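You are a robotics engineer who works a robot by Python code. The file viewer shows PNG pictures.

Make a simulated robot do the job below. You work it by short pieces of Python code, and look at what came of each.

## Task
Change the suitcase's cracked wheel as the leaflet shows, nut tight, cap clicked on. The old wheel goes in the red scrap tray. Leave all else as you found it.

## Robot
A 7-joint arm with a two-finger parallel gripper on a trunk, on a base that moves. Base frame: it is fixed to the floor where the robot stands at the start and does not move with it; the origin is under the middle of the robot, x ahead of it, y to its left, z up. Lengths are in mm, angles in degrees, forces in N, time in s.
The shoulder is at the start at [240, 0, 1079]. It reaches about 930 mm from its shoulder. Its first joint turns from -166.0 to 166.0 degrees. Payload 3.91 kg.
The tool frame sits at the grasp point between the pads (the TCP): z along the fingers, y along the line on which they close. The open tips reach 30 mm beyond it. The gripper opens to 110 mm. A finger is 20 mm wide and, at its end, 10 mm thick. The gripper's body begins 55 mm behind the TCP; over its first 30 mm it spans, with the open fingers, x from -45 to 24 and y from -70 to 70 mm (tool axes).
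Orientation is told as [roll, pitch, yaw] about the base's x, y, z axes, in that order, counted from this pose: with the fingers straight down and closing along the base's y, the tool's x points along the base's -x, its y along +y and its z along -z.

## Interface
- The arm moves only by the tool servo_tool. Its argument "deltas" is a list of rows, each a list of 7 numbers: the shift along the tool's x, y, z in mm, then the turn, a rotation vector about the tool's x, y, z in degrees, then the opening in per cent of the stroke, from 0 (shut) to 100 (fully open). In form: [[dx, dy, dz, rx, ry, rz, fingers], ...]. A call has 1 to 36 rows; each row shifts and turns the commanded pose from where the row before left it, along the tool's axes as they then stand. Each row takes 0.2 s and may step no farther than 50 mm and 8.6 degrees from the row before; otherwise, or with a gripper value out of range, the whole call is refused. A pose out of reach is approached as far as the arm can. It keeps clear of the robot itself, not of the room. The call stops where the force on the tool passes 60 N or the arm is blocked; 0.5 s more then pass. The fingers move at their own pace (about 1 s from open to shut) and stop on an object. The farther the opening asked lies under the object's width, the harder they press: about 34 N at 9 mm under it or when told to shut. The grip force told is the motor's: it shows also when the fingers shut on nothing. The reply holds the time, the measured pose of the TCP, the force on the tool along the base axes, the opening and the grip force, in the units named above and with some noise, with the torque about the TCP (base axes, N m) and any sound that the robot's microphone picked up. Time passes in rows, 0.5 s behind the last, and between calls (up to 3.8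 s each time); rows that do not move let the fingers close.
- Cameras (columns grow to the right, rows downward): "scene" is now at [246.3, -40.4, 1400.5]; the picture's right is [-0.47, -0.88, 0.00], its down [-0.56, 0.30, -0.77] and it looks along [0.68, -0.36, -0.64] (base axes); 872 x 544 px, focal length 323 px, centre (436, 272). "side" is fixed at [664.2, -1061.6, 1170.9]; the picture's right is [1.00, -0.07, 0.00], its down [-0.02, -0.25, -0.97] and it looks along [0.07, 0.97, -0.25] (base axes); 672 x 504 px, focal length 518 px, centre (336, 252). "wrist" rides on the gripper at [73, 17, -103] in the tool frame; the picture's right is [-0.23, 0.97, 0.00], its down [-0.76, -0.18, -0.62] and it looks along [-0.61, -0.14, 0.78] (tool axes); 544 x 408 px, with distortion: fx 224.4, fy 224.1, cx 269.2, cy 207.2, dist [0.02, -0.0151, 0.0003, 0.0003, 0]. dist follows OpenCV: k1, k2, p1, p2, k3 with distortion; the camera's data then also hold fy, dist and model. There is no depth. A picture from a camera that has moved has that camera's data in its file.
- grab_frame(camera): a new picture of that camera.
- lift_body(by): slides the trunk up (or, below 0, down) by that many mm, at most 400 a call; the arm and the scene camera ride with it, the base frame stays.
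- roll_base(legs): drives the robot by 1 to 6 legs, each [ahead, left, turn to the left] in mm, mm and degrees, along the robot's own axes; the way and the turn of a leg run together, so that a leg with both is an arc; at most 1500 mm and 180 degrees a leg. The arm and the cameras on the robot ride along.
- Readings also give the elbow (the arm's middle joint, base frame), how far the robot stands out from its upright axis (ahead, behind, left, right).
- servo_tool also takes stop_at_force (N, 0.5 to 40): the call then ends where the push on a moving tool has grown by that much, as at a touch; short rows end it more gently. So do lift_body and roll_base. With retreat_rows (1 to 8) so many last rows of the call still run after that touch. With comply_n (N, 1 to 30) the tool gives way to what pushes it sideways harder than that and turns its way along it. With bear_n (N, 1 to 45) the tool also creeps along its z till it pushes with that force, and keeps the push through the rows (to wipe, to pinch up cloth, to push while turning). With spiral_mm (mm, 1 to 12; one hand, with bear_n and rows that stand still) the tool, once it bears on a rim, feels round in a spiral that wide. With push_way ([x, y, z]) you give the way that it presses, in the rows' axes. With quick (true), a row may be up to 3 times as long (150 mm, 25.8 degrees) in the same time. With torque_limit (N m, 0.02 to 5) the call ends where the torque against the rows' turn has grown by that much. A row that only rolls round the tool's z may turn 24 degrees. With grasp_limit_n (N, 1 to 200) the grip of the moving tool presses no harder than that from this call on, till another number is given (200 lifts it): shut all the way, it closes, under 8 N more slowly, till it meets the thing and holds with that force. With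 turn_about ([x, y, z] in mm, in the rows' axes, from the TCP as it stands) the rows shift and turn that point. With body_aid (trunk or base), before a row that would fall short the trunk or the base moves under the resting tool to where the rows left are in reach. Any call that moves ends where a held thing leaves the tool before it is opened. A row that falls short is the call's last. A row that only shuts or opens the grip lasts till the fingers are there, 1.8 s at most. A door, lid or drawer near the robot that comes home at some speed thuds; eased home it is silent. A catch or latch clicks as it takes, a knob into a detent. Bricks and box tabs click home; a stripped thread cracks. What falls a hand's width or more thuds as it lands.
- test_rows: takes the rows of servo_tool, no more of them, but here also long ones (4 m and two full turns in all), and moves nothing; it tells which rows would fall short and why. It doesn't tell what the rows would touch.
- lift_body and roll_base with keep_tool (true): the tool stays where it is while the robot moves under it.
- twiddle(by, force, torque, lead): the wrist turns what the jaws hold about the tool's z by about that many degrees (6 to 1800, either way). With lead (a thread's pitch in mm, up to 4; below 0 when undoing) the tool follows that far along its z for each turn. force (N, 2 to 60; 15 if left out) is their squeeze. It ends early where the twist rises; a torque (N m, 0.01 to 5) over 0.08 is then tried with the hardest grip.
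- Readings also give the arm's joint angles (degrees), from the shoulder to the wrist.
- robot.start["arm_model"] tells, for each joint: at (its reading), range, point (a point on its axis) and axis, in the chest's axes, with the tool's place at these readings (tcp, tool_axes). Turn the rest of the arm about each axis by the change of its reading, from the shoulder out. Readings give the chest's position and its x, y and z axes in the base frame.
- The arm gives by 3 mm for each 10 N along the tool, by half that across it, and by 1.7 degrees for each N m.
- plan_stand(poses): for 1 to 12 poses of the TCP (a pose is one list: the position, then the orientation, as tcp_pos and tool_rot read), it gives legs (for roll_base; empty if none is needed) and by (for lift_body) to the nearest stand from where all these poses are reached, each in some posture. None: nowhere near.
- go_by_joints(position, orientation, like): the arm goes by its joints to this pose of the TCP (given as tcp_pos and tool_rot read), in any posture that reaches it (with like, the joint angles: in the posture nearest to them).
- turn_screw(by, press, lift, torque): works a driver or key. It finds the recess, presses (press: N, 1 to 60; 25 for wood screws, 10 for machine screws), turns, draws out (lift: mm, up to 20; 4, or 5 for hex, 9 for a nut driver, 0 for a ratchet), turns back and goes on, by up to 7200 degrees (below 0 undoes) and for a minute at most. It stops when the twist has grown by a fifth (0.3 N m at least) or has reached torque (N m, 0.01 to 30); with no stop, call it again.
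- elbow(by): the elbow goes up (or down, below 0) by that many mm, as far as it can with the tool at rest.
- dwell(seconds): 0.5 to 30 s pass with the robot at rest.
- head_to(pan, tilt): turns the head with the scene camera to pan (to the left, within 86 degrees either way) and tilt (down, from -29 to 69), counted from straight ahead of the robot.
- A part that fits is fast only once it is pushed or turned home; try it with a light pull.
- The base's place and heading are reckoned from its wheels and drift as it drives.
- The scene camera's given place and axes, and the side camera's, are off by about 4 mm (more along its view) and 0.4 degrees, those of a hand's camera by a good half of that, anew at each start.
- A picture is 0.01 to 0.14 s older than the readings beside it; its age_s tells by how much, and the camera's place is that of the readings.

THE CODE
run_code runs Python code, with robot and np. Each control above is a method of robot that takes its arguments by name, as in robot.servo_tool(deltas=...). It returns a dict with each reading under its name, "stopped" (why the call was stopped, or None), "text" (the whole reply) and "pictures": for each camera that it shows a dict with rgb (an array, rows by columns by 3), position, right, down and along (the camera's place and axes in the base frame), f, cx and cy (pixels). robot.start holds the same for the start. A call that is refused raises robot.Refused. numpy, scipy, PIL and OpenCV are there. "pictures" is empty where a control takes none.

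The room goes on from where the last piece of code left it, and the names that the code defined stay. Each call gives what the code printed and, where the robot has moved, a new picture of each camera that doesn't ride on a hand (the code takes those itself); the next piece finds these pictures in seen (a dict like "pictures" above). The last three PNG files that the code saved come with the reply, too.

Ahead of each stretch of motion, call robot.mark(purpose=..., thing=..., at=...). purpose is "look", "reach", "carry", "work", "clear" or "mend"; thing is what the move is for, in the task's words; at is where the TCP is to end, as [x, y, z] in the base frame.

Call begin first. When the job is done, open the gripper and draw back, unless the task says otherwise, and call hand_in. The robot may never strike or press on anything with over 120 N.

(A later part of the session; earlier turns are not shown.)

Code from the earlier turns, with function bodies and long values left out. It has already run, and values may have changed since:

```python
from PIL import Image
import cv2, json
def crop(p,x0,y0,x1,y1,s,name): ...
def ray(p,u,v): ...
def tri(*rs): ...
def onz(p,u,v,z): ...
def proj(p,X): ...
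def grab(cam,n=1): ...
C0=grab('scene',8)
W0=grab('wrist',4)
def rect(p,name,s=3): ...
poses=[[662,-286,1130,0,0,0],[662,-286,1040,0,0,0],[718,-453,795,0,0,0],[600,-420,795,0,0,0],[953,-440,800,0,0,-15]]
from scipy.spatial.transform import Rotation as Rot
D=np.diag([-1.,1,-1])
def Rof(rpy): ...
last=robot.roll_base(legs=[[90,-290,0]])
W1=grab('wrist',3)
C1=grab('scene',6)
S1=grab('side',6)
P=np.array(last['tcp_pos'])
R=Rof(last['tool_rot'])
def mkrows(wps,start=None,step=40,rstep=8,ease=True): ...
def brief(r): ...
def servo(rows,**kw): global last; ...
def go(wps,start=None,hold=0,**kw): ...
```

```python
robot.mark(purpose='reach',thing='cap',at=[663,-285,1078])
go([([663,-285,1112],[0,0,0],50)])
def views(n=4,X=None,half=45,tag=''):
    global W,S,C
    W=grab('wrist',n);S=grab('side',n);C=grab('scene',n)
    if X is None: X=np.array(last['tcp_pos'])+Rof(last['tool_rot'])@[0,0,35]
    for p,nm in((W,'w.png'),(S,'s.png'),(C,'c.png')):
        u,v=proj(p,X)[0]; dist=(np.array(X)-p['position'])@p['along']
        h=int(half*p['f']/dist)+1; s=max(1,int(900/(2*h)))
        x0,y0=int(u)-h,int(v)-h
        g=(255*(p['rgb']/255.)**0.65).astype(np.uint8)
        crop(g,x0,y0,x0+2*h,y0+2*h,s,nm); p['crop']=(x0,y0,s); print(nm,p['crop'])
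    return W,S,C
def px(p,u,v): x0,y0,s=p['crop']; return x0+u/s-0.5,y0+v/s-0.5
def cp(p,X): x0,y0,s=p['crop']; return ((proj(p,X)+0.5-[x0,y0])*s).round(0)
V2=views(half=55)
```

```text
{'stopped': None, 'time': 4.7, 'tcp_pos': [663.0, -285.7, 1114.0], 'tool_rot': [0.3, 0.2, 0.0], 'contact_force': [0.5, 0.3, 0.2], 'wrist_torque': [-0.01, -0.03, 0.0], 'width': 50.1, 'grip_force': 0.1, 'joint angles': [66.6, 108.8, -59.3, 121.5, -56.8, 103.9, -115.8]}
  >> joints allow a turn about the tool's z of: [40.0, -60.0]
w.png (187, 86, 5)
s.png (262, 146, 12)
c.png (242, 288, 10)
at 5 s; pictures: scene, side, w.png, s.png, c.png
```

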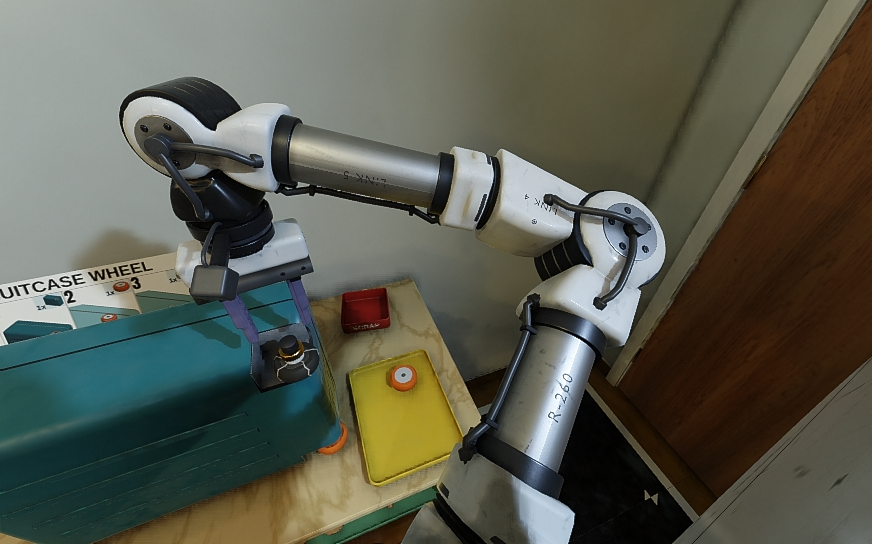

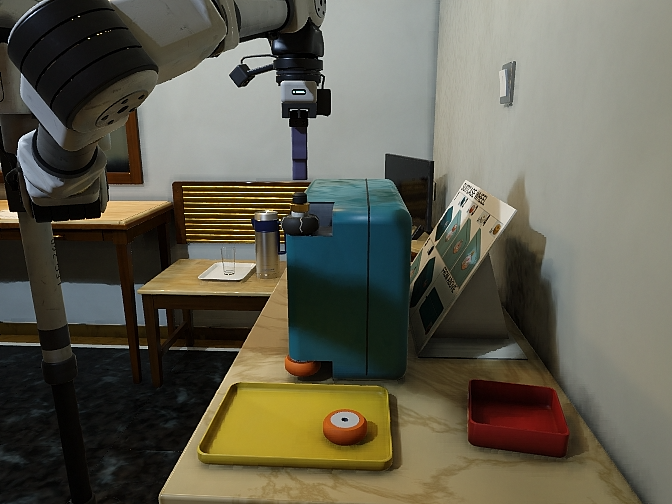

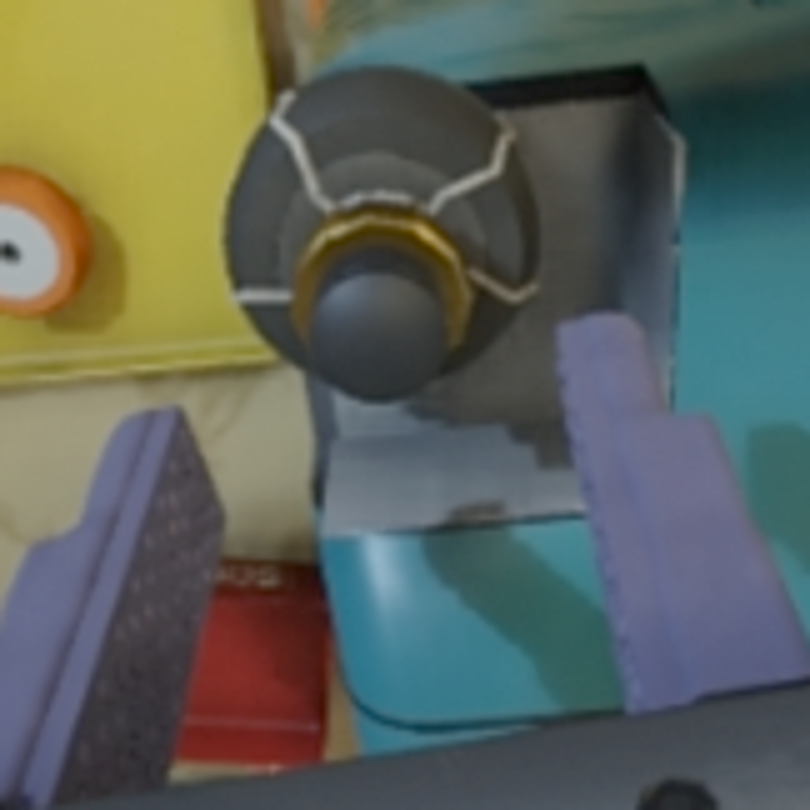

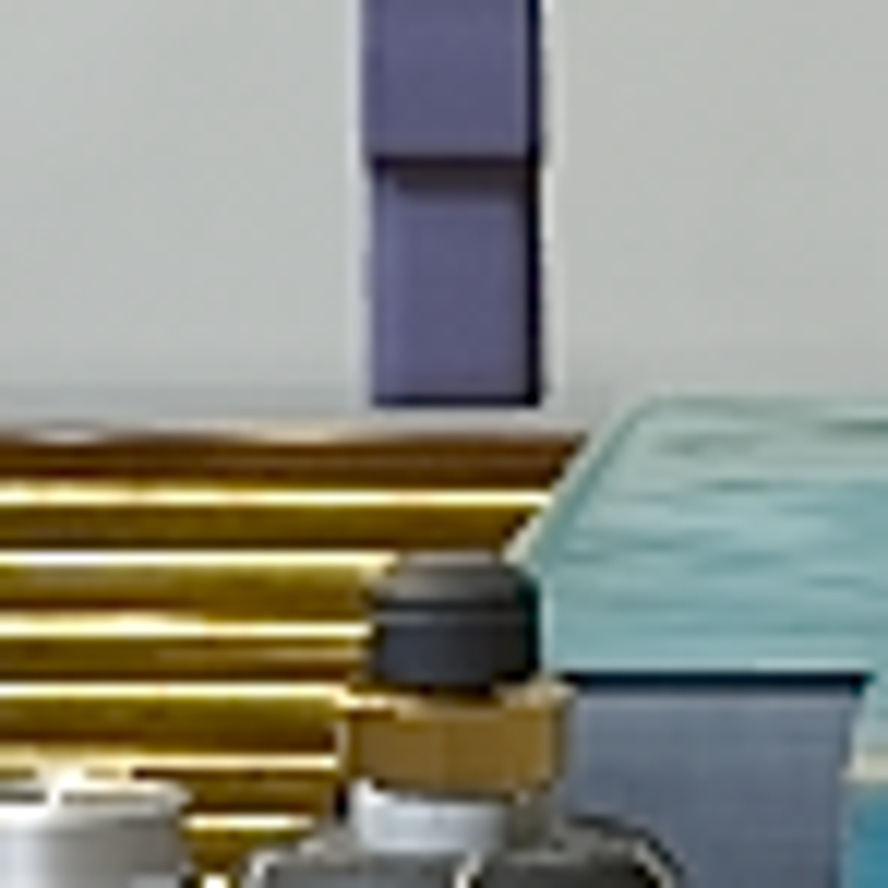

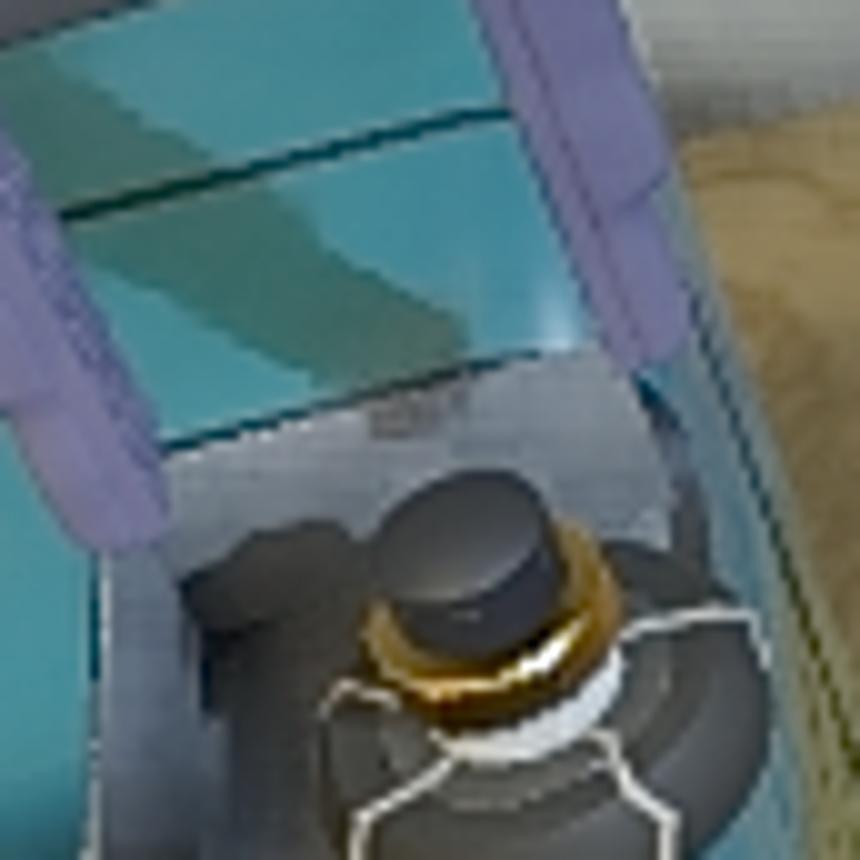

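```python
r=robot.grab_frame(camera='wrist'); print(r.keys(), r['pictures']['wrist']['position'],W['position'])
P=np.array(last['tcp_pos']);R=Rof(last['tool_rot'])
print('cam in tool',R.T@(W['position']-P),R.T@W['right'],R.T@W['down'],R.T@W['along'])
for sx in(-10,10):
  for sy in (-25,25):
    X=P+R@[sx,sy,30]; print(sx,sy,cp(W,X),cp(S,X),cp(C,X))
for sx in (-10,10): print(cp(S,P+R@[sx,-35,30]),cp(S,P+R@[sx,-35,0]))
print(tri(ray(W,*px(W,379,337)),ray(S,*px(S,455,585))),tri(ray(C,*px(C,462,540)),ray(S,*px(S,455,585))))
print(last['text'])
crop(W,0,0,544,408,2,'w.png')
crop(S,270,150,340,245,10,'s.png')
print(S['rgb'][172,288:312].astype(int).sum(1)); print(S['rgb'][170:240,299].astype(int).sum(1))
```

```text
dict_keys(['stopped', 'text', 'taken', 'pictures']) [ 590.9 -268.8 1216.6] [ 590.9 -268.8 1216.6]
cam in tool [  72.45770158   17.43565719 -102.25780821] [-2.30084985e-01  9.73211285e-01  3.92529340e-04] [-0.7609315  -0.17973779 -0.62350959] [-0.60673543 -0.14359568  0.78184572]
-10 -25 [[257. 524.]] [[543. 434.]] [[617. 291.]]
-10 25 [[608. 453.]] [[538. 387.]] [[208. 429.]]
10 -25 [[209. 401.]] [[376. 435.]] [[647. 393.]]
10 25 [[588. 318.]] [[381. 388.]] [[225. 540.]]
[[544. 445.]] [[541. 189.]]
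[[375. 445.]] [[370. 189.]]
(array([ 660.6, -289.5, 1062.2]), [1.5, 1.5]) (array([ 661.7, -283. , 1061.6]), [0.4, 0.4])
time: 4.7
tcp_pos: [663.0, -285.7, 1114.0]
tool_rot: [0.3, 0.2, 0.0]
contact_force: [0.5, 0.3, 0.2]
wrist_torque: [-0.01, -0.03, 0.0]
width: 50.1
grip_force: 0.1
joint angles: [66.6, 108.8, -59.3, 121.5, -56.8, 103.9, -115.8]
elbow: [487.4, -583.5, 1214.0]
joints allow a turn about the tool's z of: [40.0, -60.0]
trunk travel left (down, up): [-594.0, 88.0]
robot x, y, heading: [87.0, -286.1, -0.3]
stands out: [626.0, 340.0, 340.0, 361.0]
chest position: [225.7, -286.0, 1079.0]
chest axes: [[1.0, -0.0052, -0.0002], [0.0052, 1.0, 0.0], [0.0002, 0.0, 1.0]]
head pan, tilt: [-27.9, 39.5]
[481 478 481 514 414 212 227 196 185 182 182 182 183 180 187 178 165 120
   9 362 524 477 474 473]
[186 183 182 186 183 183 173 160 145  43 358 375 140  63  91  58  69 690
 133  80  71  59 296 116 146 135  34  96  57  59  62  62  67  18  82 186
 127 128 125 130 118 106 110 483 421 396 424 164 112  86  76  87 101 106
  89  65  34 156 218  23  20  34  41  20   0  26 174 161 170 170]
at 5 s; pictures: w.png, s.png
```

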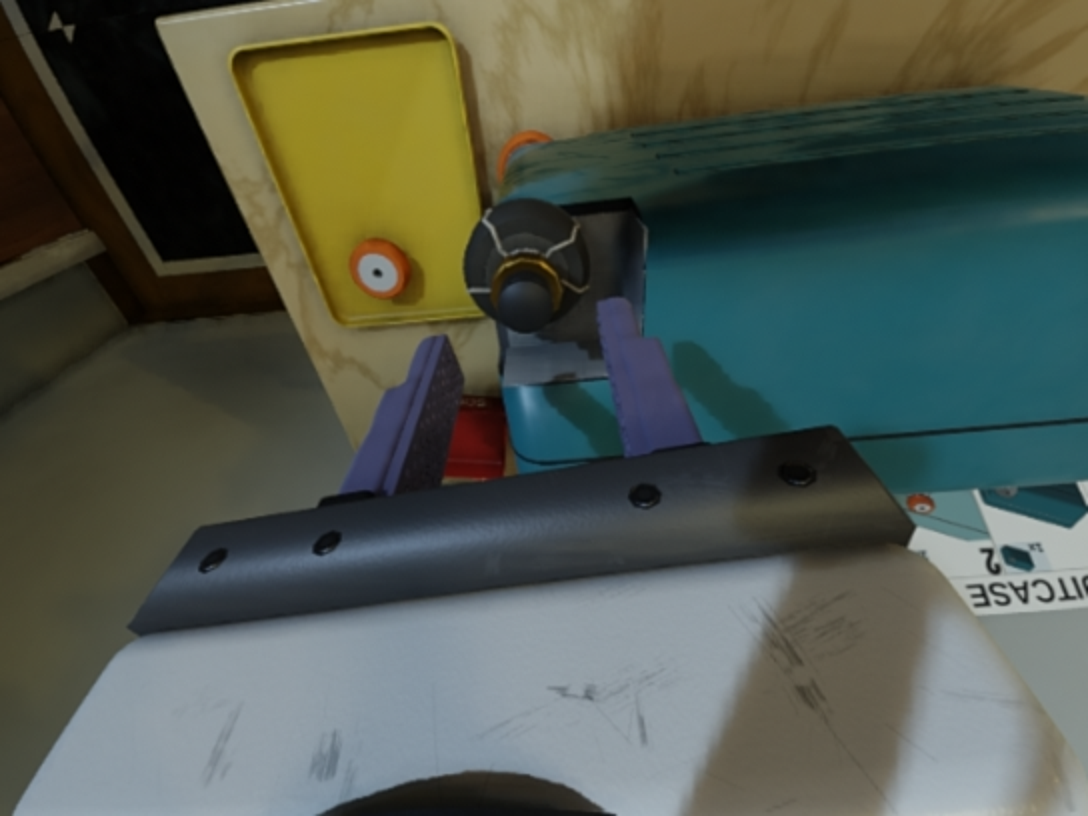

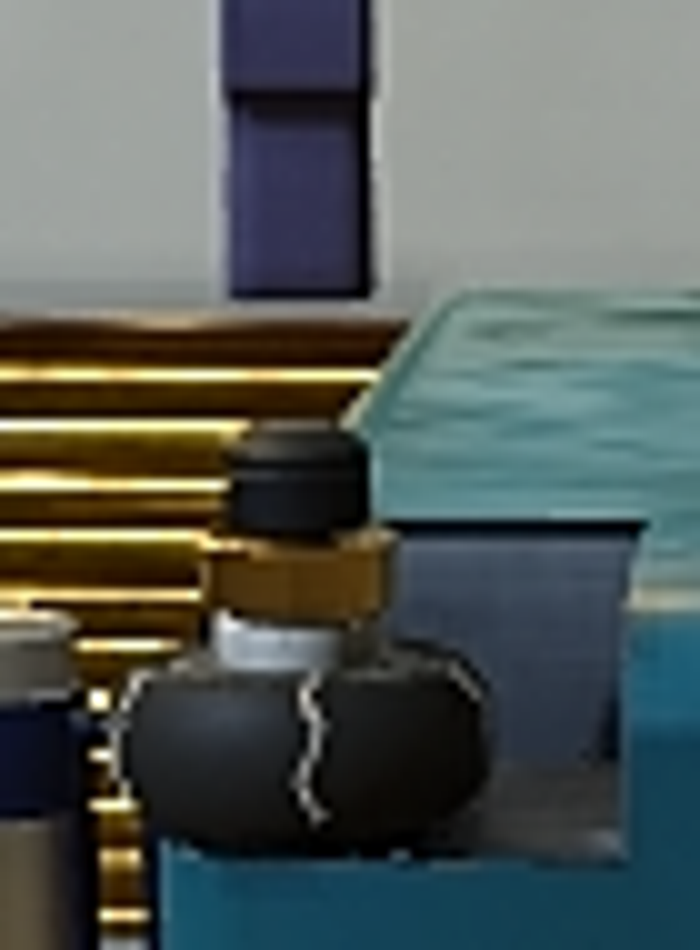

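```python
from scipy.optimize import least_squares
W2,S2,C2=V2
def corr(p,e):
    A=np.array([p['right'],p['down'],p['along']]).T
    A2=A@Rot.from_rotvec(e[3:6],degrees=True).as_matrix()
    q=dict(p);q['position']=p['position']+A@e[:3];q['right'],q['down'],q['along']=A2.T;return q
P2=np.array(last['tcp_pos']);R2=Rof(last['tool_rot'])
P1=np.array([571.0,-108.1,1163.5]);R1=Rof([0,-.1,-.4])
obs=[] # cam, pic, point(name or xyz), uv, sigma
for t,uv in (([10,-25,30],(180,407)),([-10,-25,30],(226,522)),([10,25,30],(557,322))): obs.append(('w',W2,P2+R2@t,px(W2,*uv),0.6))
for t,uv in (([10,-55,30],(364,351)),([-10,-55,30],(388,393)),([10,55,30],(692,282))): obs.append(('w',W1,P1+R1@t,(uv[0]/2-.5,uv[1]/2-.5),1))
for t,uv in (([10,-30,30],(371,408)),([-10,-30,30],(542,408))): obs.append(('s',S2,P2+R2@t,px(S2,*uv),0.3))
for t,uv in (([10,-60,30],(203,358)),([-10,-60,30],(352,358)),([-10,57,30],(424,326))): obs.append(('s',S1,P1+R1@t,(220+uv[0]/12-.5,110+uv[1]/12-.5),0.5))
for t,uv in (([10,-25,30],(622,378)),([10,25,30],(172,535))): obs.append(('c',C2,P2+R2@t,px(C2,*uv),1.5))
obs+= [('w',W2,'cap',px(W2,379,337),0.7),('s',S2,'cap',px(S2,455,590),0.5),('c',C2,'cap',px(C2,462,540),0.7),
       ('w',W2,'new',(188.2,135.7),0.6),('w',W1,'new',(146.2,178.3),0.6),('s',S2,'new',(344.3,419.3),0.5),('c',C2,'new',(403,374),0.7)]
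names=['cap','new'];x0=np.r_[np.zeros(18),662,-286,1058,716,-453,783]
def res(x):
    E={'w':x[:6],'s':x[6:12],'c':x[12:18]};out=[]
    for c,p,X,uv,s in obs:
        if isinstance(X,str): i=names.index(X);X=x[18+3*i:21+3*i]
        out+=list((proj(corr(p,E[c]),X)[0]-uv)/s)
    out+=list(x[:18]/np.r_[[2.5]*3,[.25]*3,[5]*3,[.4]*3,[4]*3,[.4]*3]);return np.array(out)
sol=least_squares(res,x0);x=sol.x;print(x.round(2));print(sol.fun.round(1))
E={'w':x[:6],'s':x[6:12],'c':x[12:18]}
Sc=corr(S2,E['s']);Wc=corr(W2,E['w'])
AX=x[18:20].copy()
def ony(p,u,v,y):
    o,d=ray(p,u,v);return (o+d*(y-o[1])/d[1]).round(1)
for nm,v,r_ in (('dome top',425,0),('cap cyl top',468,11),('cap bottom',538,11),('nut top',548,14),('nut bottom',625,14),('washer bottom',672,12.5),('recess floor front',858,22)):
    print(nm,ony(Sc,299.5,150+v/10-.5,AX[1]-r_))
def overlay(p,circles,name,box=None,s=None,gam=.65):
    if box is None:
        uv=np.vstack([proj(p,[[c[0]+c[3]*np.cos(a),c[1]+c[3]*np.sin(a),c[2]] for a in np.linspace(0,6.28,16)]) for c in circles])
        box=(int(uv[:,0].min())-12,int(uv[:,1].min())-12,int(uv[:,0].max())+13,int(uv[:,1].max())+13)
    s=s or int(950/max(box[2]-box[0],box[3]-box[1]))
    g=(255*(p['rgb']/255.)**gam).astype(np.uint8)
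    im=np.array(Image.fromarray(g).crop(box).resize(((box[2]-box[0])*s,(box[3]-box[1])*s),Image.BICUBIC))
    cols=[(255,0,0),(0,255,0),(0,200,255),(255,0,255),(255,255,0),(255,255,255)]
    for k,c in enumerate(circles):
        uv=(proj(p,[[c[0]+c[3]*np.cos(a),c[1]+c[3]*np.sin(a),c[2]] for a in np.linspace(0,6.283,48)])+.5-box[:2])*s
        for q in uv: cv2.circle(im,(int(q[0]),int(q[1])),2,cols[k%6],-1)
    Image.fromarray(im).save(name);p['crop']=(box[0],box[1],s);print(name,p['crop'])
cs=[(*AX,1057,11),(*AX,1045,14),(*AX,1033,14),(*AX,1026,12.5),(*AX,1014,28),(*AX,1026,18)]
overlay(Sc,cs,'s.png');overlay(Wc,cs,'w.png')
```

```text
[ 4.23000e+00 -6.20000e-01 -1.37000e+00 -2.10000e-01 -4.00000e-02
 -1.50000e-01 -3.71000e+00 -1.55000e+00  2.53000e+00 -4.00000e-01
  2.80000e-01  1.50000e-01  2.17000e+00  7.00000e-01  2.59000e+00
 -1.80000e-01  1.40000e-01  8.00000e-02  6.61940e+02 -2.86170e+02
  1.05739e+03  7.15420e+02 -4.55190e+02  7.83820e+02]
[-0.1 -1.5  1.2  0.7 -0.8 -0.1 -0.3 -0.3  0.2  1.7  0.2 -0.2  0.2 -0.2
 -0.4 -0.5  0.8  0.4  0.2  0.3  0.1  0.1 -0.5  0.4  1.1 -0.2  0.2  0.4
 -0.6  0.3 -0.  -0.2  0.8 -0.  -1.1  0.5 -0.   0.2 -0.2  0.3  1.7 -0.2
 -0.5 -0.8 -0.1 -0.6 -0.7 -0.3  0.5 -1.   0.7  0.4  0.5  0.2  0.6 -0.4
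  0.3  0.2]
dome top [ 662.6 -286.2 1061.6]
cap cyl top [ 662.5 -297.2 1056.8]
cap bottom [ 662.3 -297.2 1046.4]
nut top [ 662.2 -300.2 1045.4]
nut bottom [ 662.  -300.2 1033.9]
washer bottom [ 661.9 -298.7 1026.6]
recess floor front [ 661.3 -308.2 1000.4]
s.png (269, 182, 15)
w.png (221, 87, 10)
at 5 s; pictures: s.png, w.png
```

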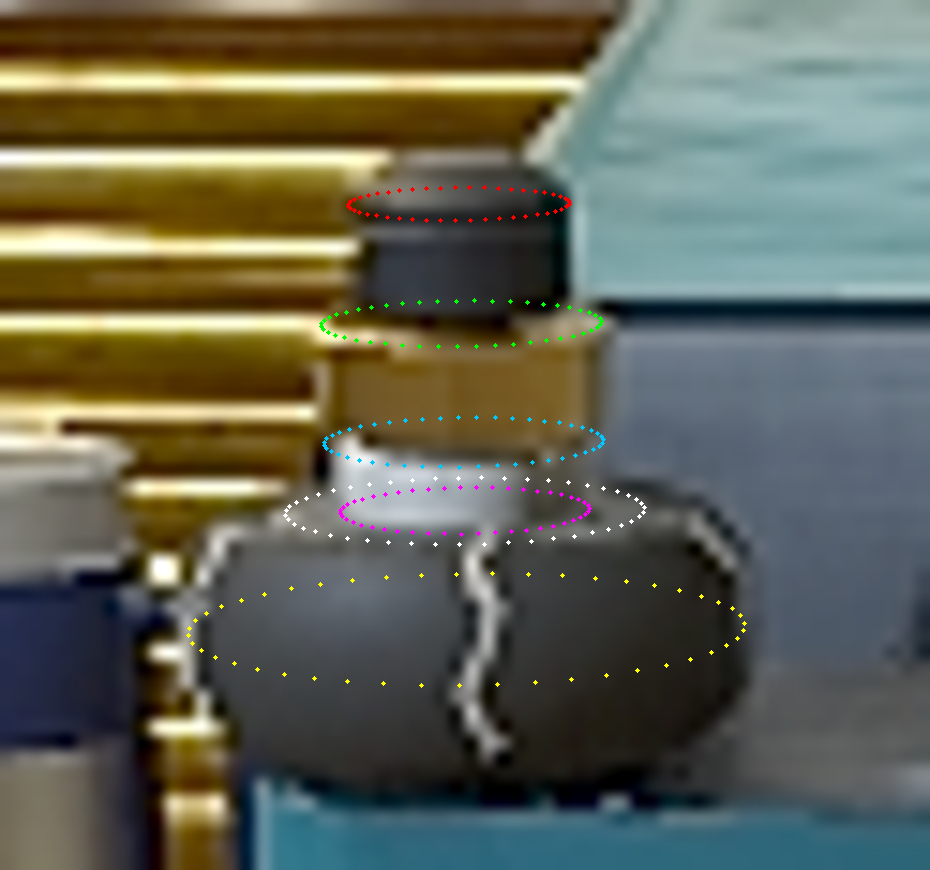

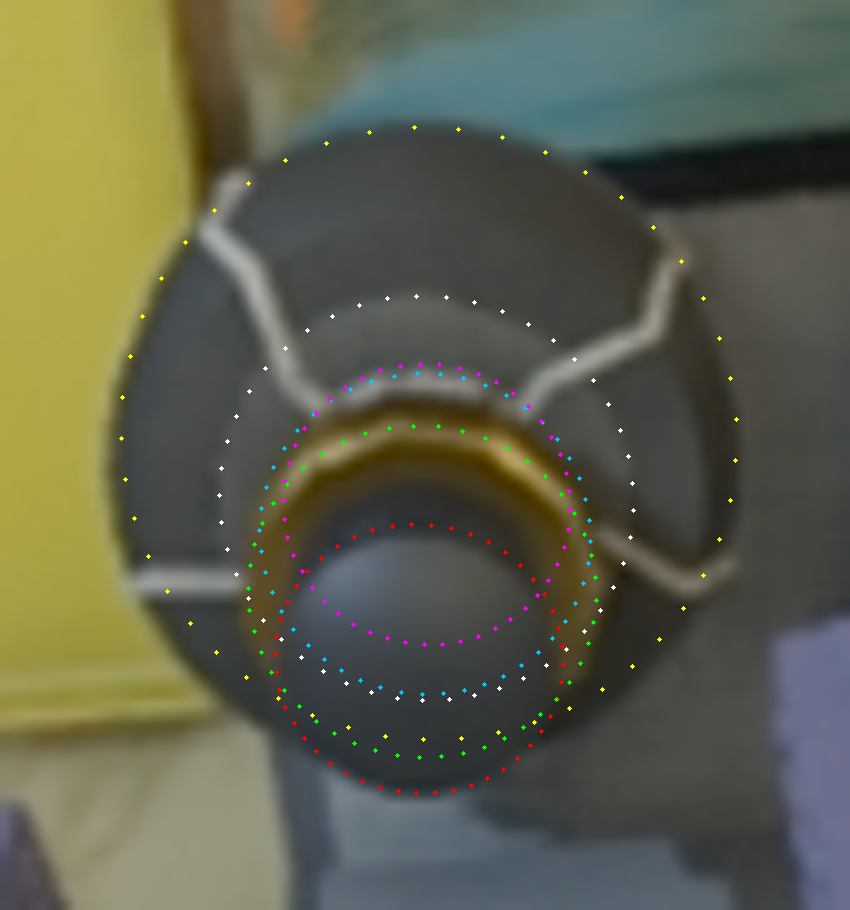

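```python
AX=np.array([662.3,-286.3])
go([([*AX,1088],[0,0,0],36),([*AX,1077.8],[0,0,0],36,6)],start=(last['tcp_pos'],[0,0,0]))
def views(n=4,X=None,half=45):
    global W,S,C
    W=corr(grab('wrist',n),E['w']);S=corr(grab('side',n),E['s']);C=corr(grab('scene',n),E['c'])
    if X is None: X=np.array(last['tcp_pos'])+Rof(last['tool_rot'])@[0,0,35]
    for p,nm in((W,'w.png'),(S,'s.png'),(C,'c.png')):
        u,v=proj(p,X)[0]; dist=(np.array(X)-p['position'])@p['along']
        h=int(half*p['f']/dist)+1; s=max(1,int(800/(2*h)))
        x0,y0=int(u)-h,int(v)-h
        g=(255*(p['rgb']/255.)**0.65).astype(np.uint8)
        crop(g,x0,y0,x0+2*h,y0+2*h,s,nm); p['crop']=(x0,y0,s); print(nm,p['crop'])
        p['tcp']=np.array(last['tcp_pos']);p['rot']=last['tool_rot']
    return W,S,C
V3=views()
def tips():
    P=np.array(last['tcp_pos']);R=Rof(last['tool_rot']);h=last['width']/2
    for t in ([10,-h,30],[-10,-h,30],[10,h,30]): print(t,cp(W,P+R@t),cp(S,P+R@t),cp(C,P+R@t))
tips()
```

```text
{'stopped': None, 'time': 5.7, 'tcp_pos': [662.7, -285.3, 1075.9], 'tool_rot': [0.1, 0.2, 0.2], 'contact_force': [0.0, -0.1, 0.0], 'wrist_torque': [-0.02, 0.02, 0.01], 'width': 35.8, 'grip_force': 0.1, 'joint angles': [66.9, 105.9, -62.9, 125.4, -60.7, 101.4, -115.1]}
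  >> joints allow a turn about the tool's z of: [60.0, -60.0]
w.png (198, 102, 6)
s.png (269, 175, 13)
c.png (256, 315, 11)
[10, -17.9, 30] [[218. 375.]] [[318. 389.]] [[540. 357.]]
[-10, -17.9, 30] [[271. 520.]] [[496. 387.]] [[508. 242.]]
[10, 17.9, 30] [[534. 307.]] [[319. 338.]] [[227. 475.]]
at 6 s; pictures: scene, side, w.png, s.png, c.png
```

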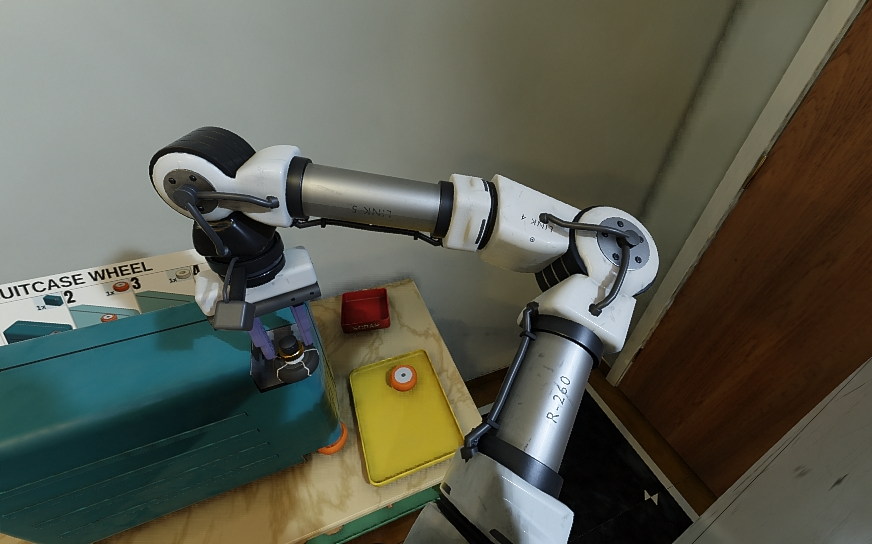

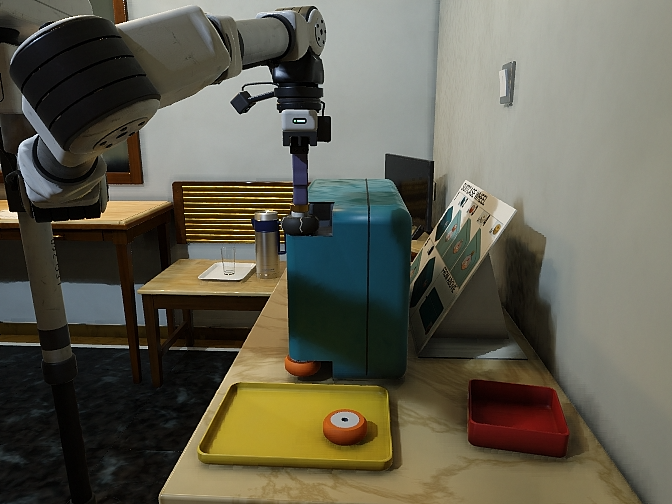

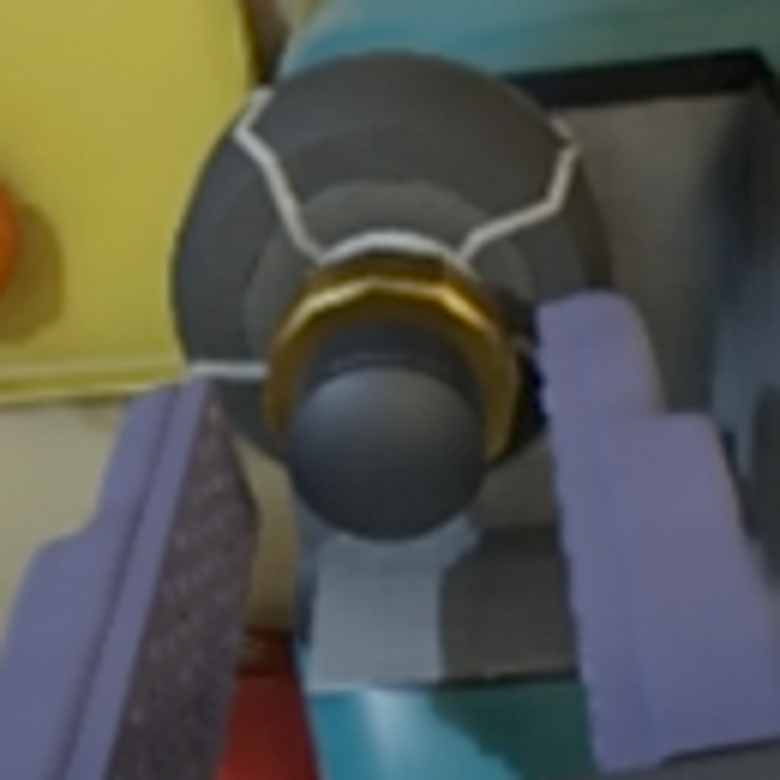

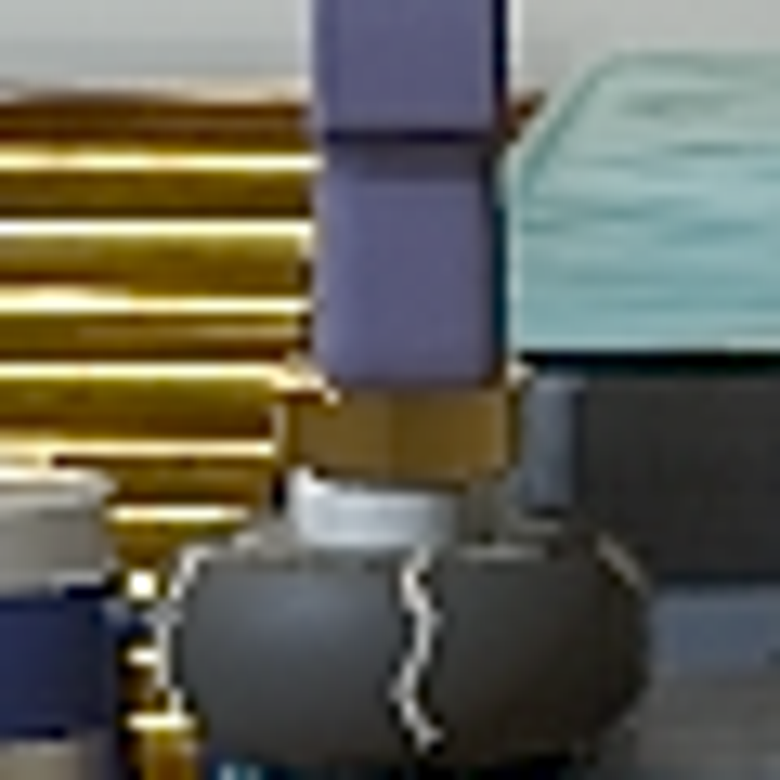

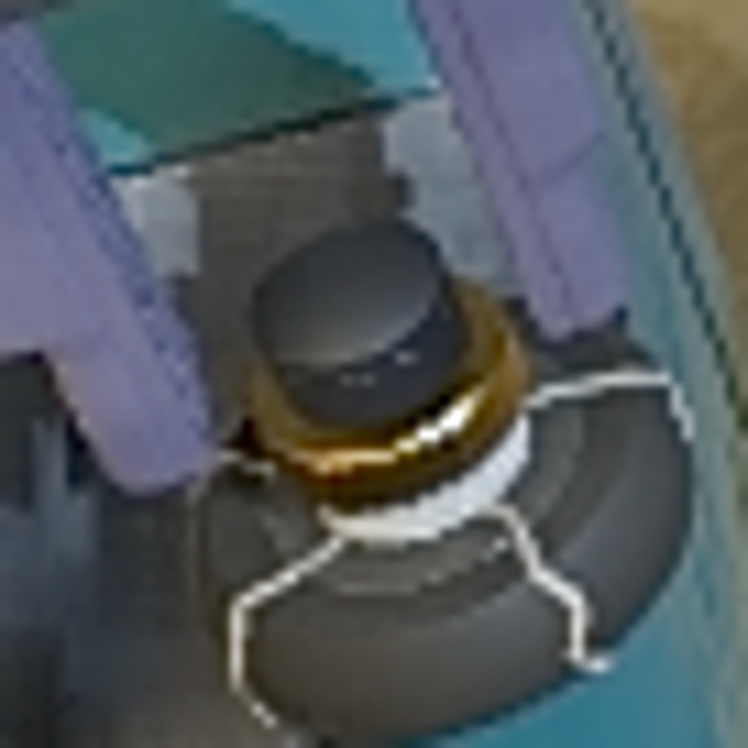

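```python
for i in range(3): print(robot.grab_frame(camera='wrist')['pictures']['wrist']['position'])
cs=[(*AX,1057,11),(*AX,1045.5,14),(*AX,1034,14),(*AX,1026.5,12.5),(*AX,1014,28.5),(*AX,1026.5,18)]
overlay(S,cs,'s.png');overlay(W,cs,'w.png')
print(last['text'])
```

```text
[ 588.8 -268.9 1180.7]
[ 588.8 -268.9 1180.7]
[ 588.8 -268.9 1180.7]
s.png (269, 182, 15)
w.png (215, 102, 9)
time: 5.7
tcp_pos: [662.7, -285.3, 1075.9]
tool_rot: [0.1, 0.2, 0.2]
contact_force: [0.0, -0.1, 0.0]
wrist_torque: [-0.02, 0.02, 0.01]
width: 35.8
grip_force: 0.1
joint angles: [66.9, 105.9, -62.9, 125.4, -60.7, 101.4, -115.1]
elbow: [488.2, -590.0, 1193.3]
joints allow a turn about the tool's z of: [60.0, -60.0]
trunk travel left (down, up): [-594.0, 88.0]
robot x, y, heading: [87.0, -286.1, -0.3]
stands out: [625.0, 340.0, 340.0, 367.0]
chest position: [225.6, -286.1, 1079.1]
chest axes: [[1.0, -0.0053, -0.0001], [0.0053, 1.0, 0.0], [0.0001, 0.0, 1.0]]
head pan, tilt: [-27.9, 39.5]
at 6 s; pictures: s.png, w.png
```

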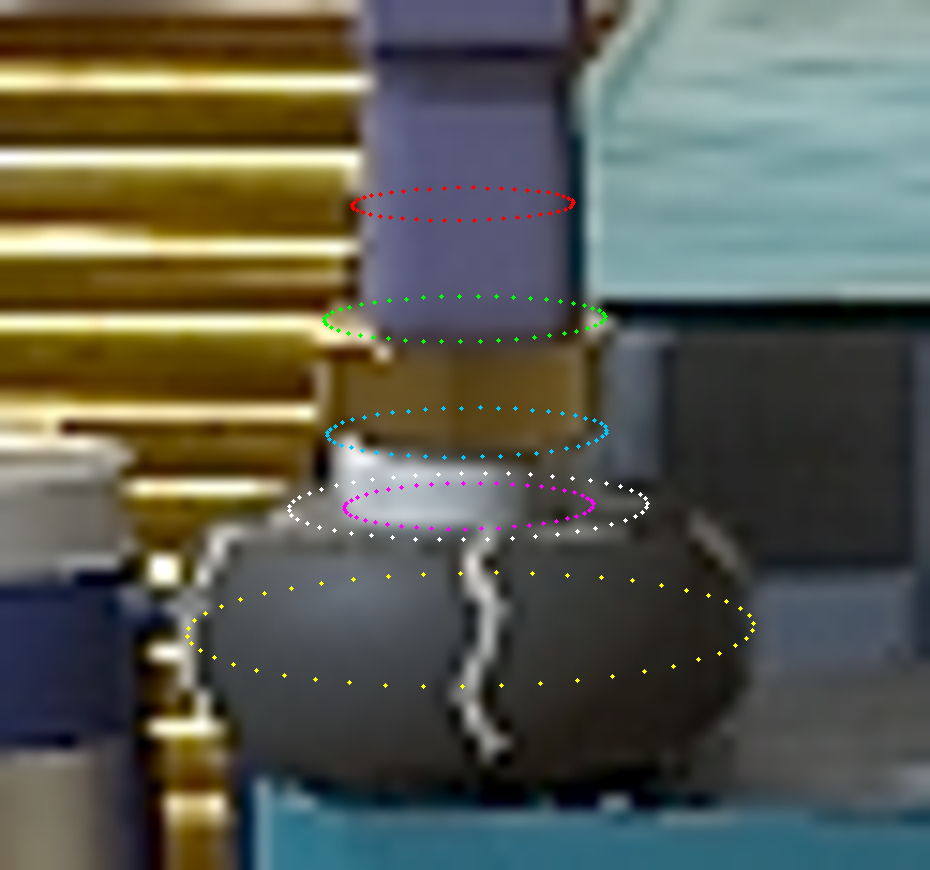

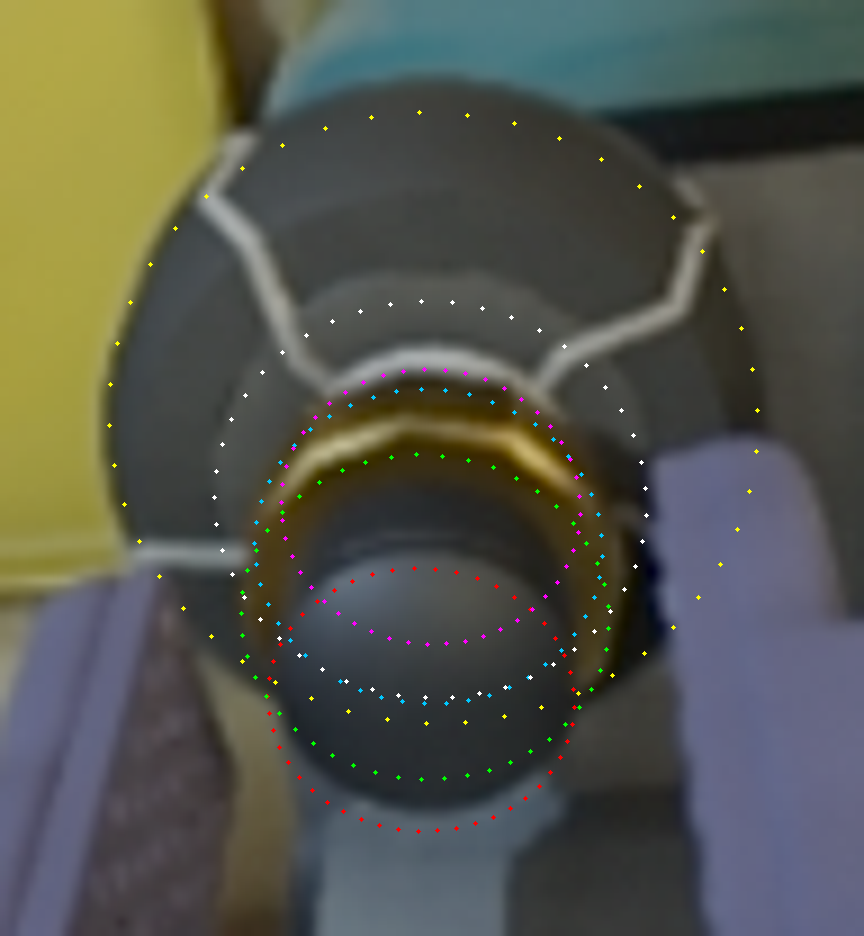

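```python
AM=robot.start['arm_model']
def fk(q,cpos,cax):
    p=np.array(AM['tcp'],float);R=np.array(AM['tool_axes']).T
    for i in range(6,-1,-1):
        a=np.array(AM['axis'][i]);a=a/np.linalg.norm(a);o=np.array(AM['point'][i])
        Q=Rot.from_rotvec(a*(q[i]-AM['at'][i]),degrees=True).as_matrix();p=o+Q@(p-o);R=Q@R
    A=np.array(cax).T;p=np.array(cpos)+A@p;R=A@R
    return p.round(1),Rot.from_matrix(R@D).as_euler('xyz',degrees=True).round(2)
def fkr(r): return fk(r['joint angles'],r['chest position'],r['chest axes'])
print(fkr(robot.start),robot.start['tcp_pos'])
print(fk([31.1,110.1,-50.3,120.4,-50.3,110.0,-76.1],[227.3,-286.2,1078.5],[[1.0,-0.0052,0.0002],[0.0052,1.0,-0.0003],[-0.0002,0.0003,1.0]]),P1)
print(fk([66.6,108.8,-59.3,121.5,-56.8,103.9,-115.8],[225.7,-286.0,1079.0],[[1.0,-0.0052,-0.0002],[0.0052,1.0,0.0],[0.0002,0.0,1.0]]),P2)
print(fkr(last),last['tcp_pos'])
W3raw=grab('wrist',4)
for Wp,rot in ((W0,[0,0,0]),(W1,[0,0,-.3]),(W2,[0,0.1,0.1]),(W3raw,[0,.1,.1])):
    R=Rof(rot);print((Wp['position']-R@[73,17,-103]).round(1),(R.T@Wp['right']).round(4),(R.T@Wp['down']).round(4),(R.T@Wp['along']).round(4))
```

```text
(array([ 483.2,  179.7, 1163.7]), array([0.08, 0.01, 0.05])) [484.0, 180.0, 1164.8]
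(array([ 571.8, -107.9, 1163.2]), array([ 0.06, -0.  , -0.25])) [ 571.  -108.1 1163.5]
(array([ 662.2, -285.1, 1113.3]), array([ 0.29,  0.15, -0.13])) [ 663.  -285.7 1114. ]
(array([ 661.9, -285.4, 1076.4]), array([0.1 , 0.14, 0.18])) [662.7, -285.3, 1075.9]
[ 482.1  179.7 1163.1] [-2.263e-01  9.741e-01 -5.000e-04] [-0.7611 -0.1771 -0.624 ] [-0.6079 -0.1407  0.7814]
[ 570.9 -108.1 1163.7] [-0.2251  0.9743 -0.0012] [-0.7622 -0.1768 -0.6227] [-0.6068 -0.1393  0.7825]
[ 663.7 -285.7 1113.5] [-0.2318  0.9728 -0.0043] [-0.7617 -0.1843 -0.6212] [-0.6051 -0.1406  0.7836]
[ 661.6 -285.8 1077.6] [-0.2249  0.9744 -0.004 ] [-0.7617 -0.1784 -0.6228] [-0.6076 -0.137   0.7823]
at 6 s; pictures: none, as the robot has not moved
```

```python
_brief=brief
def brief(r):
    _brief(r); print('  fk',*fkr(r))
robot.mark(purpose='work',thing='cap',at=[662,-285.5,1107])
servo([[0,0,0,0,0,0,0]]*3)
W4=grab('wrist',3); fk_cap=fkr(last)
if 17<last['width']<24:
    servo([[0,0,-3,0,0,0,0]]*5+[[0,0,-7.5,0,0,0,0]]*2)
V5=views()
```

```text
{'stopped': None, 'time': 7.1, 'tcp_pos': [662.6, -285.4, 1076.0], 'tool_rot': [0.1, 0.2, 0.2], 'contact_force': [-0.2, -0.3, -0.1], 'wrist_torque': [-0.01, 0.04, 0.01], 'width': 20.8, 'grip_force': 34.2, 'joint angles': [66.9, 105.9, -62.9, 125.4, -60.7, 101.4, -115.2]}
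  >> mean force: [-0.08, -0.22, 0.15]
  >> joints allow a turn about the tool's z of: [60.0, -60.0]
  fk [ 661.9 -285.4 1076.5] [0.11 0.13 0.28]
{'stopped': None, 'time': 8.9, 'tcp_pos': [662.5, -285.8, 1105.1], 'tool_rot': [0.1, 0.1, 0.2], 'contact_force': [-0.5, 0.0, 0.5], 'wrist_torque': [-0.01, 0.0, -0.02], 'width': 20.8, 'grip_force': 33.8, 'joint angles': [66.4, 107.8, -59.8, 122.4, -57.9, 103.8, -115.6]}
  >> joints allow a turn about the tool's z of: [50.0, -60.0]
  >> heard: pop
  fk [ 662.1 -285.2 1105.9] [0.13 0.01 0.17]
w.png (197, 101, 6)
s.png (268, 155, 12)
c.png (249, 300, 11)
at 9 s; pictures: scene, side, w.png, s.png, c.png
```

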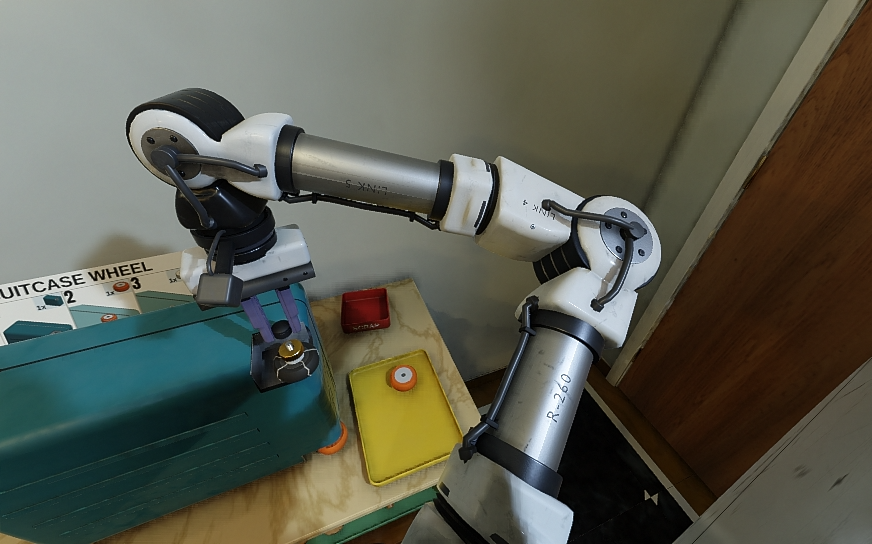

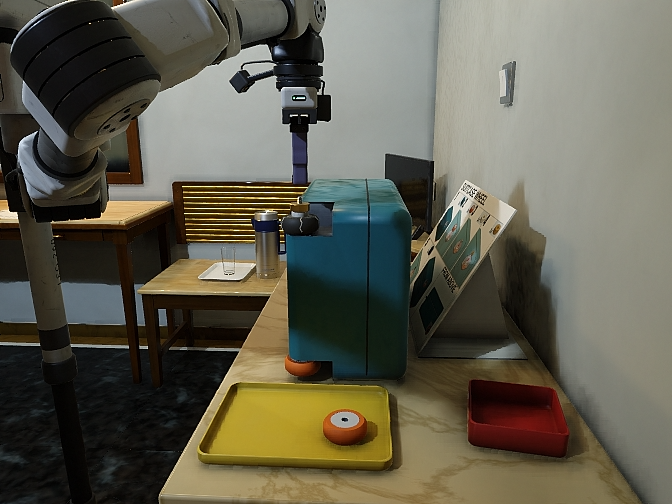

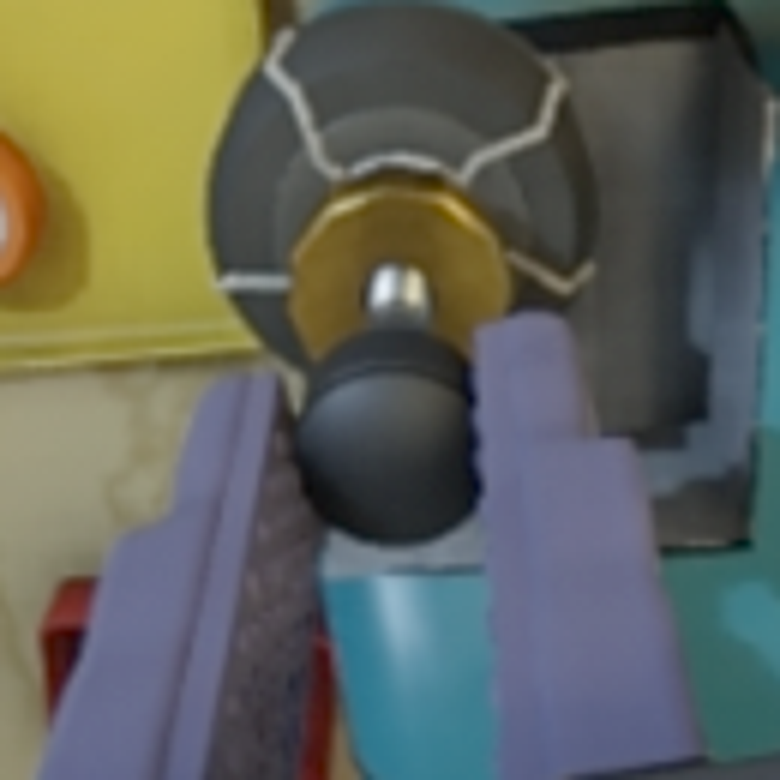

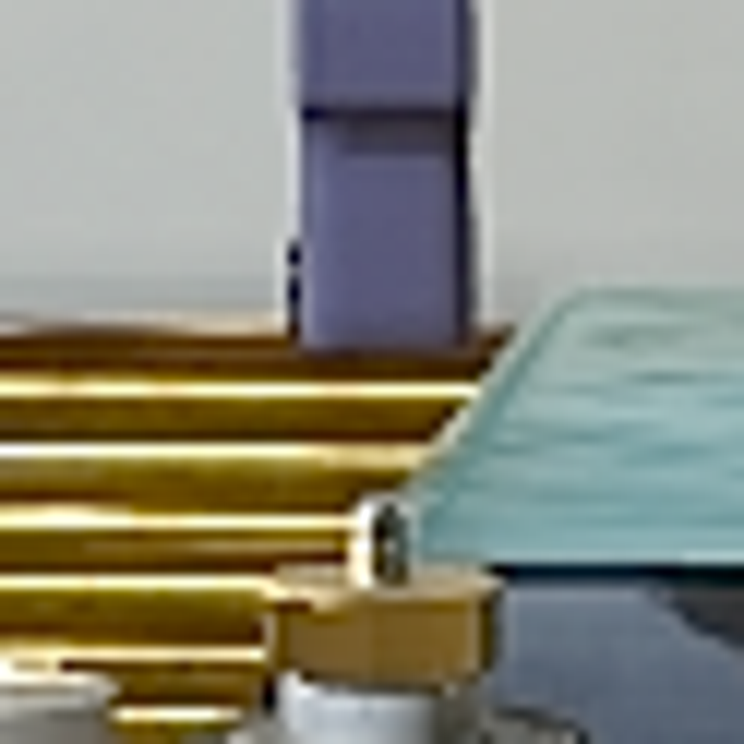

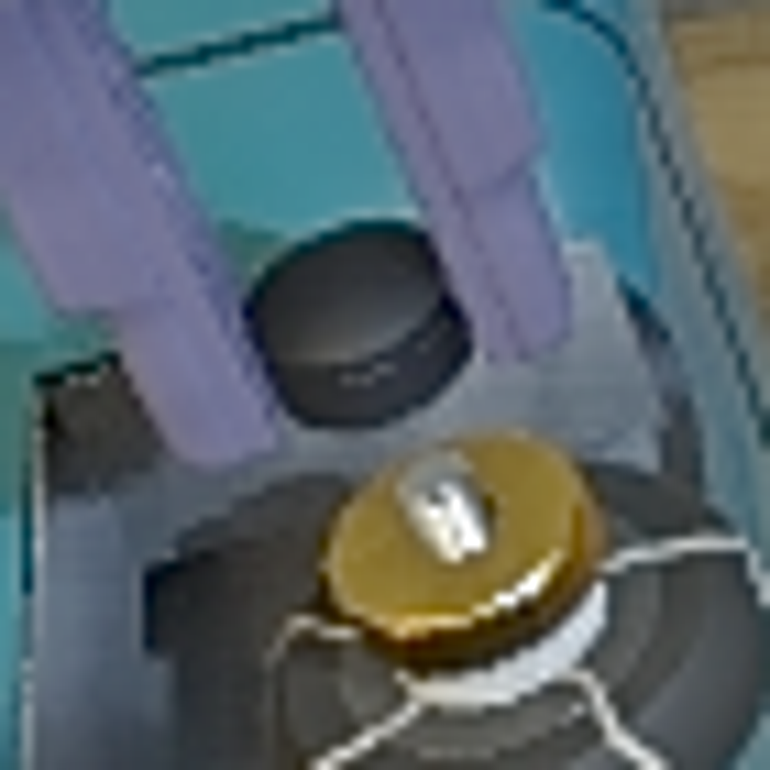

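```python
def cur():
    p,r=fkr(last); return 0.6*p+0.4*np.array(last['tcp_pos']),0.5*r+0.5*np.array(last['tool_rot'])
def smooth(pts,rad):
    pts=[np.array(p,float) for p in pts];out=[pts[0]]
    for i in range(1,len(pts)-1):
        a,b,c=out[-1],pts[i],pts[i+1];r=rad[i-1]
        r1,r2=(r,r) if np.isscalar(r) else r
        p0=b+(a-b)/max(1e-6,np.linalg.norm(a-b))*min(r1,np.linalg.norm(a-b));p2=b+(c-b)/np.linalg.norm(c-b)*min(r2,np.linalg.norm(c-b))
        out+=[(1-t)**2*p0+2*t*(1-t)*b+t*t*p2 for t in np.linspace(0,1,20)]
    out.append(pts[-1]);return np.array(out)
def pathrows(pts,rad,rpy,g,vmax=45,v0=10,v1=6,acc=14,start=None,gfun=None):
    p0,r0=cur() if start is None else start
    Q=smooth([p0]+list(pts),rad);s=np.r_[0,np.cumsum(np.linalg.norm(np.diff(Q,axis=0),axis=1))];L=s[-1]
    ang=np.abs(np.array(rpy)-r0).max()
    for n in range(1,37):
        v=np.array([min(vmax,v0+acc*i,v1+acc*(n-1-i)) for i in range(n)],float)
        if v.sum()>=L and ang*v.max()/v.sum()<8:break
    ss=np.cumsum(v)*L/v.sum()
    wps=[([np.interp(t,s,Q[:,k]) for k in range(3)],r0+(np.array(rpy)-r0)*t/L,g if gfun is None else gfun(t,L),50) for t in ss]
    return mkrows(wps,(p0,r0))
CAPP=np.array([580,-430.]);NUTP=np.array([618,-435.]);WASP=np.array([657,-440.])
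rows=pathrows([[610,-430,1106],[*CAPP,900],[*CAPP,800]],[(100,110),60],[0,0,0],0)
t=robot.test_rows(deltas=rows)['text'];print(len(rows),t)
if t.startswith('every'):
    robot.mark(purpose='carry',thing='cap',at=[*CAPP,790])
    servo(rows); V6=views()
```

```text
13 every row is in reach
{'stopped': None, 'time': 11.9, 'tcp_pos': [580.8, -431.3, 798.9], 'tool_rot': [0.1, 0.2, 0.2], 'contact_force': [-0.2, 0.3, -0.6], 'wrist_torque': [-0.02, 0.01, 0.0], 'width': 20.8, 'grip_force': 33.6, 'joint angles': [100.5, 87.1, -104.1, 141.9, -102.7, 83.7, -138.0]}
  >> joints allow a turn about the tool's z of: [320.0, -30.0]
  fk [ 578.9 -431.5  798.4] [0.15 0.19 0.16]
w.png (199, 104, 6)
s.png (209, 392, 11)
c.png (396, 416, 16)
at 12 s; pictures: scene, side, w.png, s.png, c.png
```

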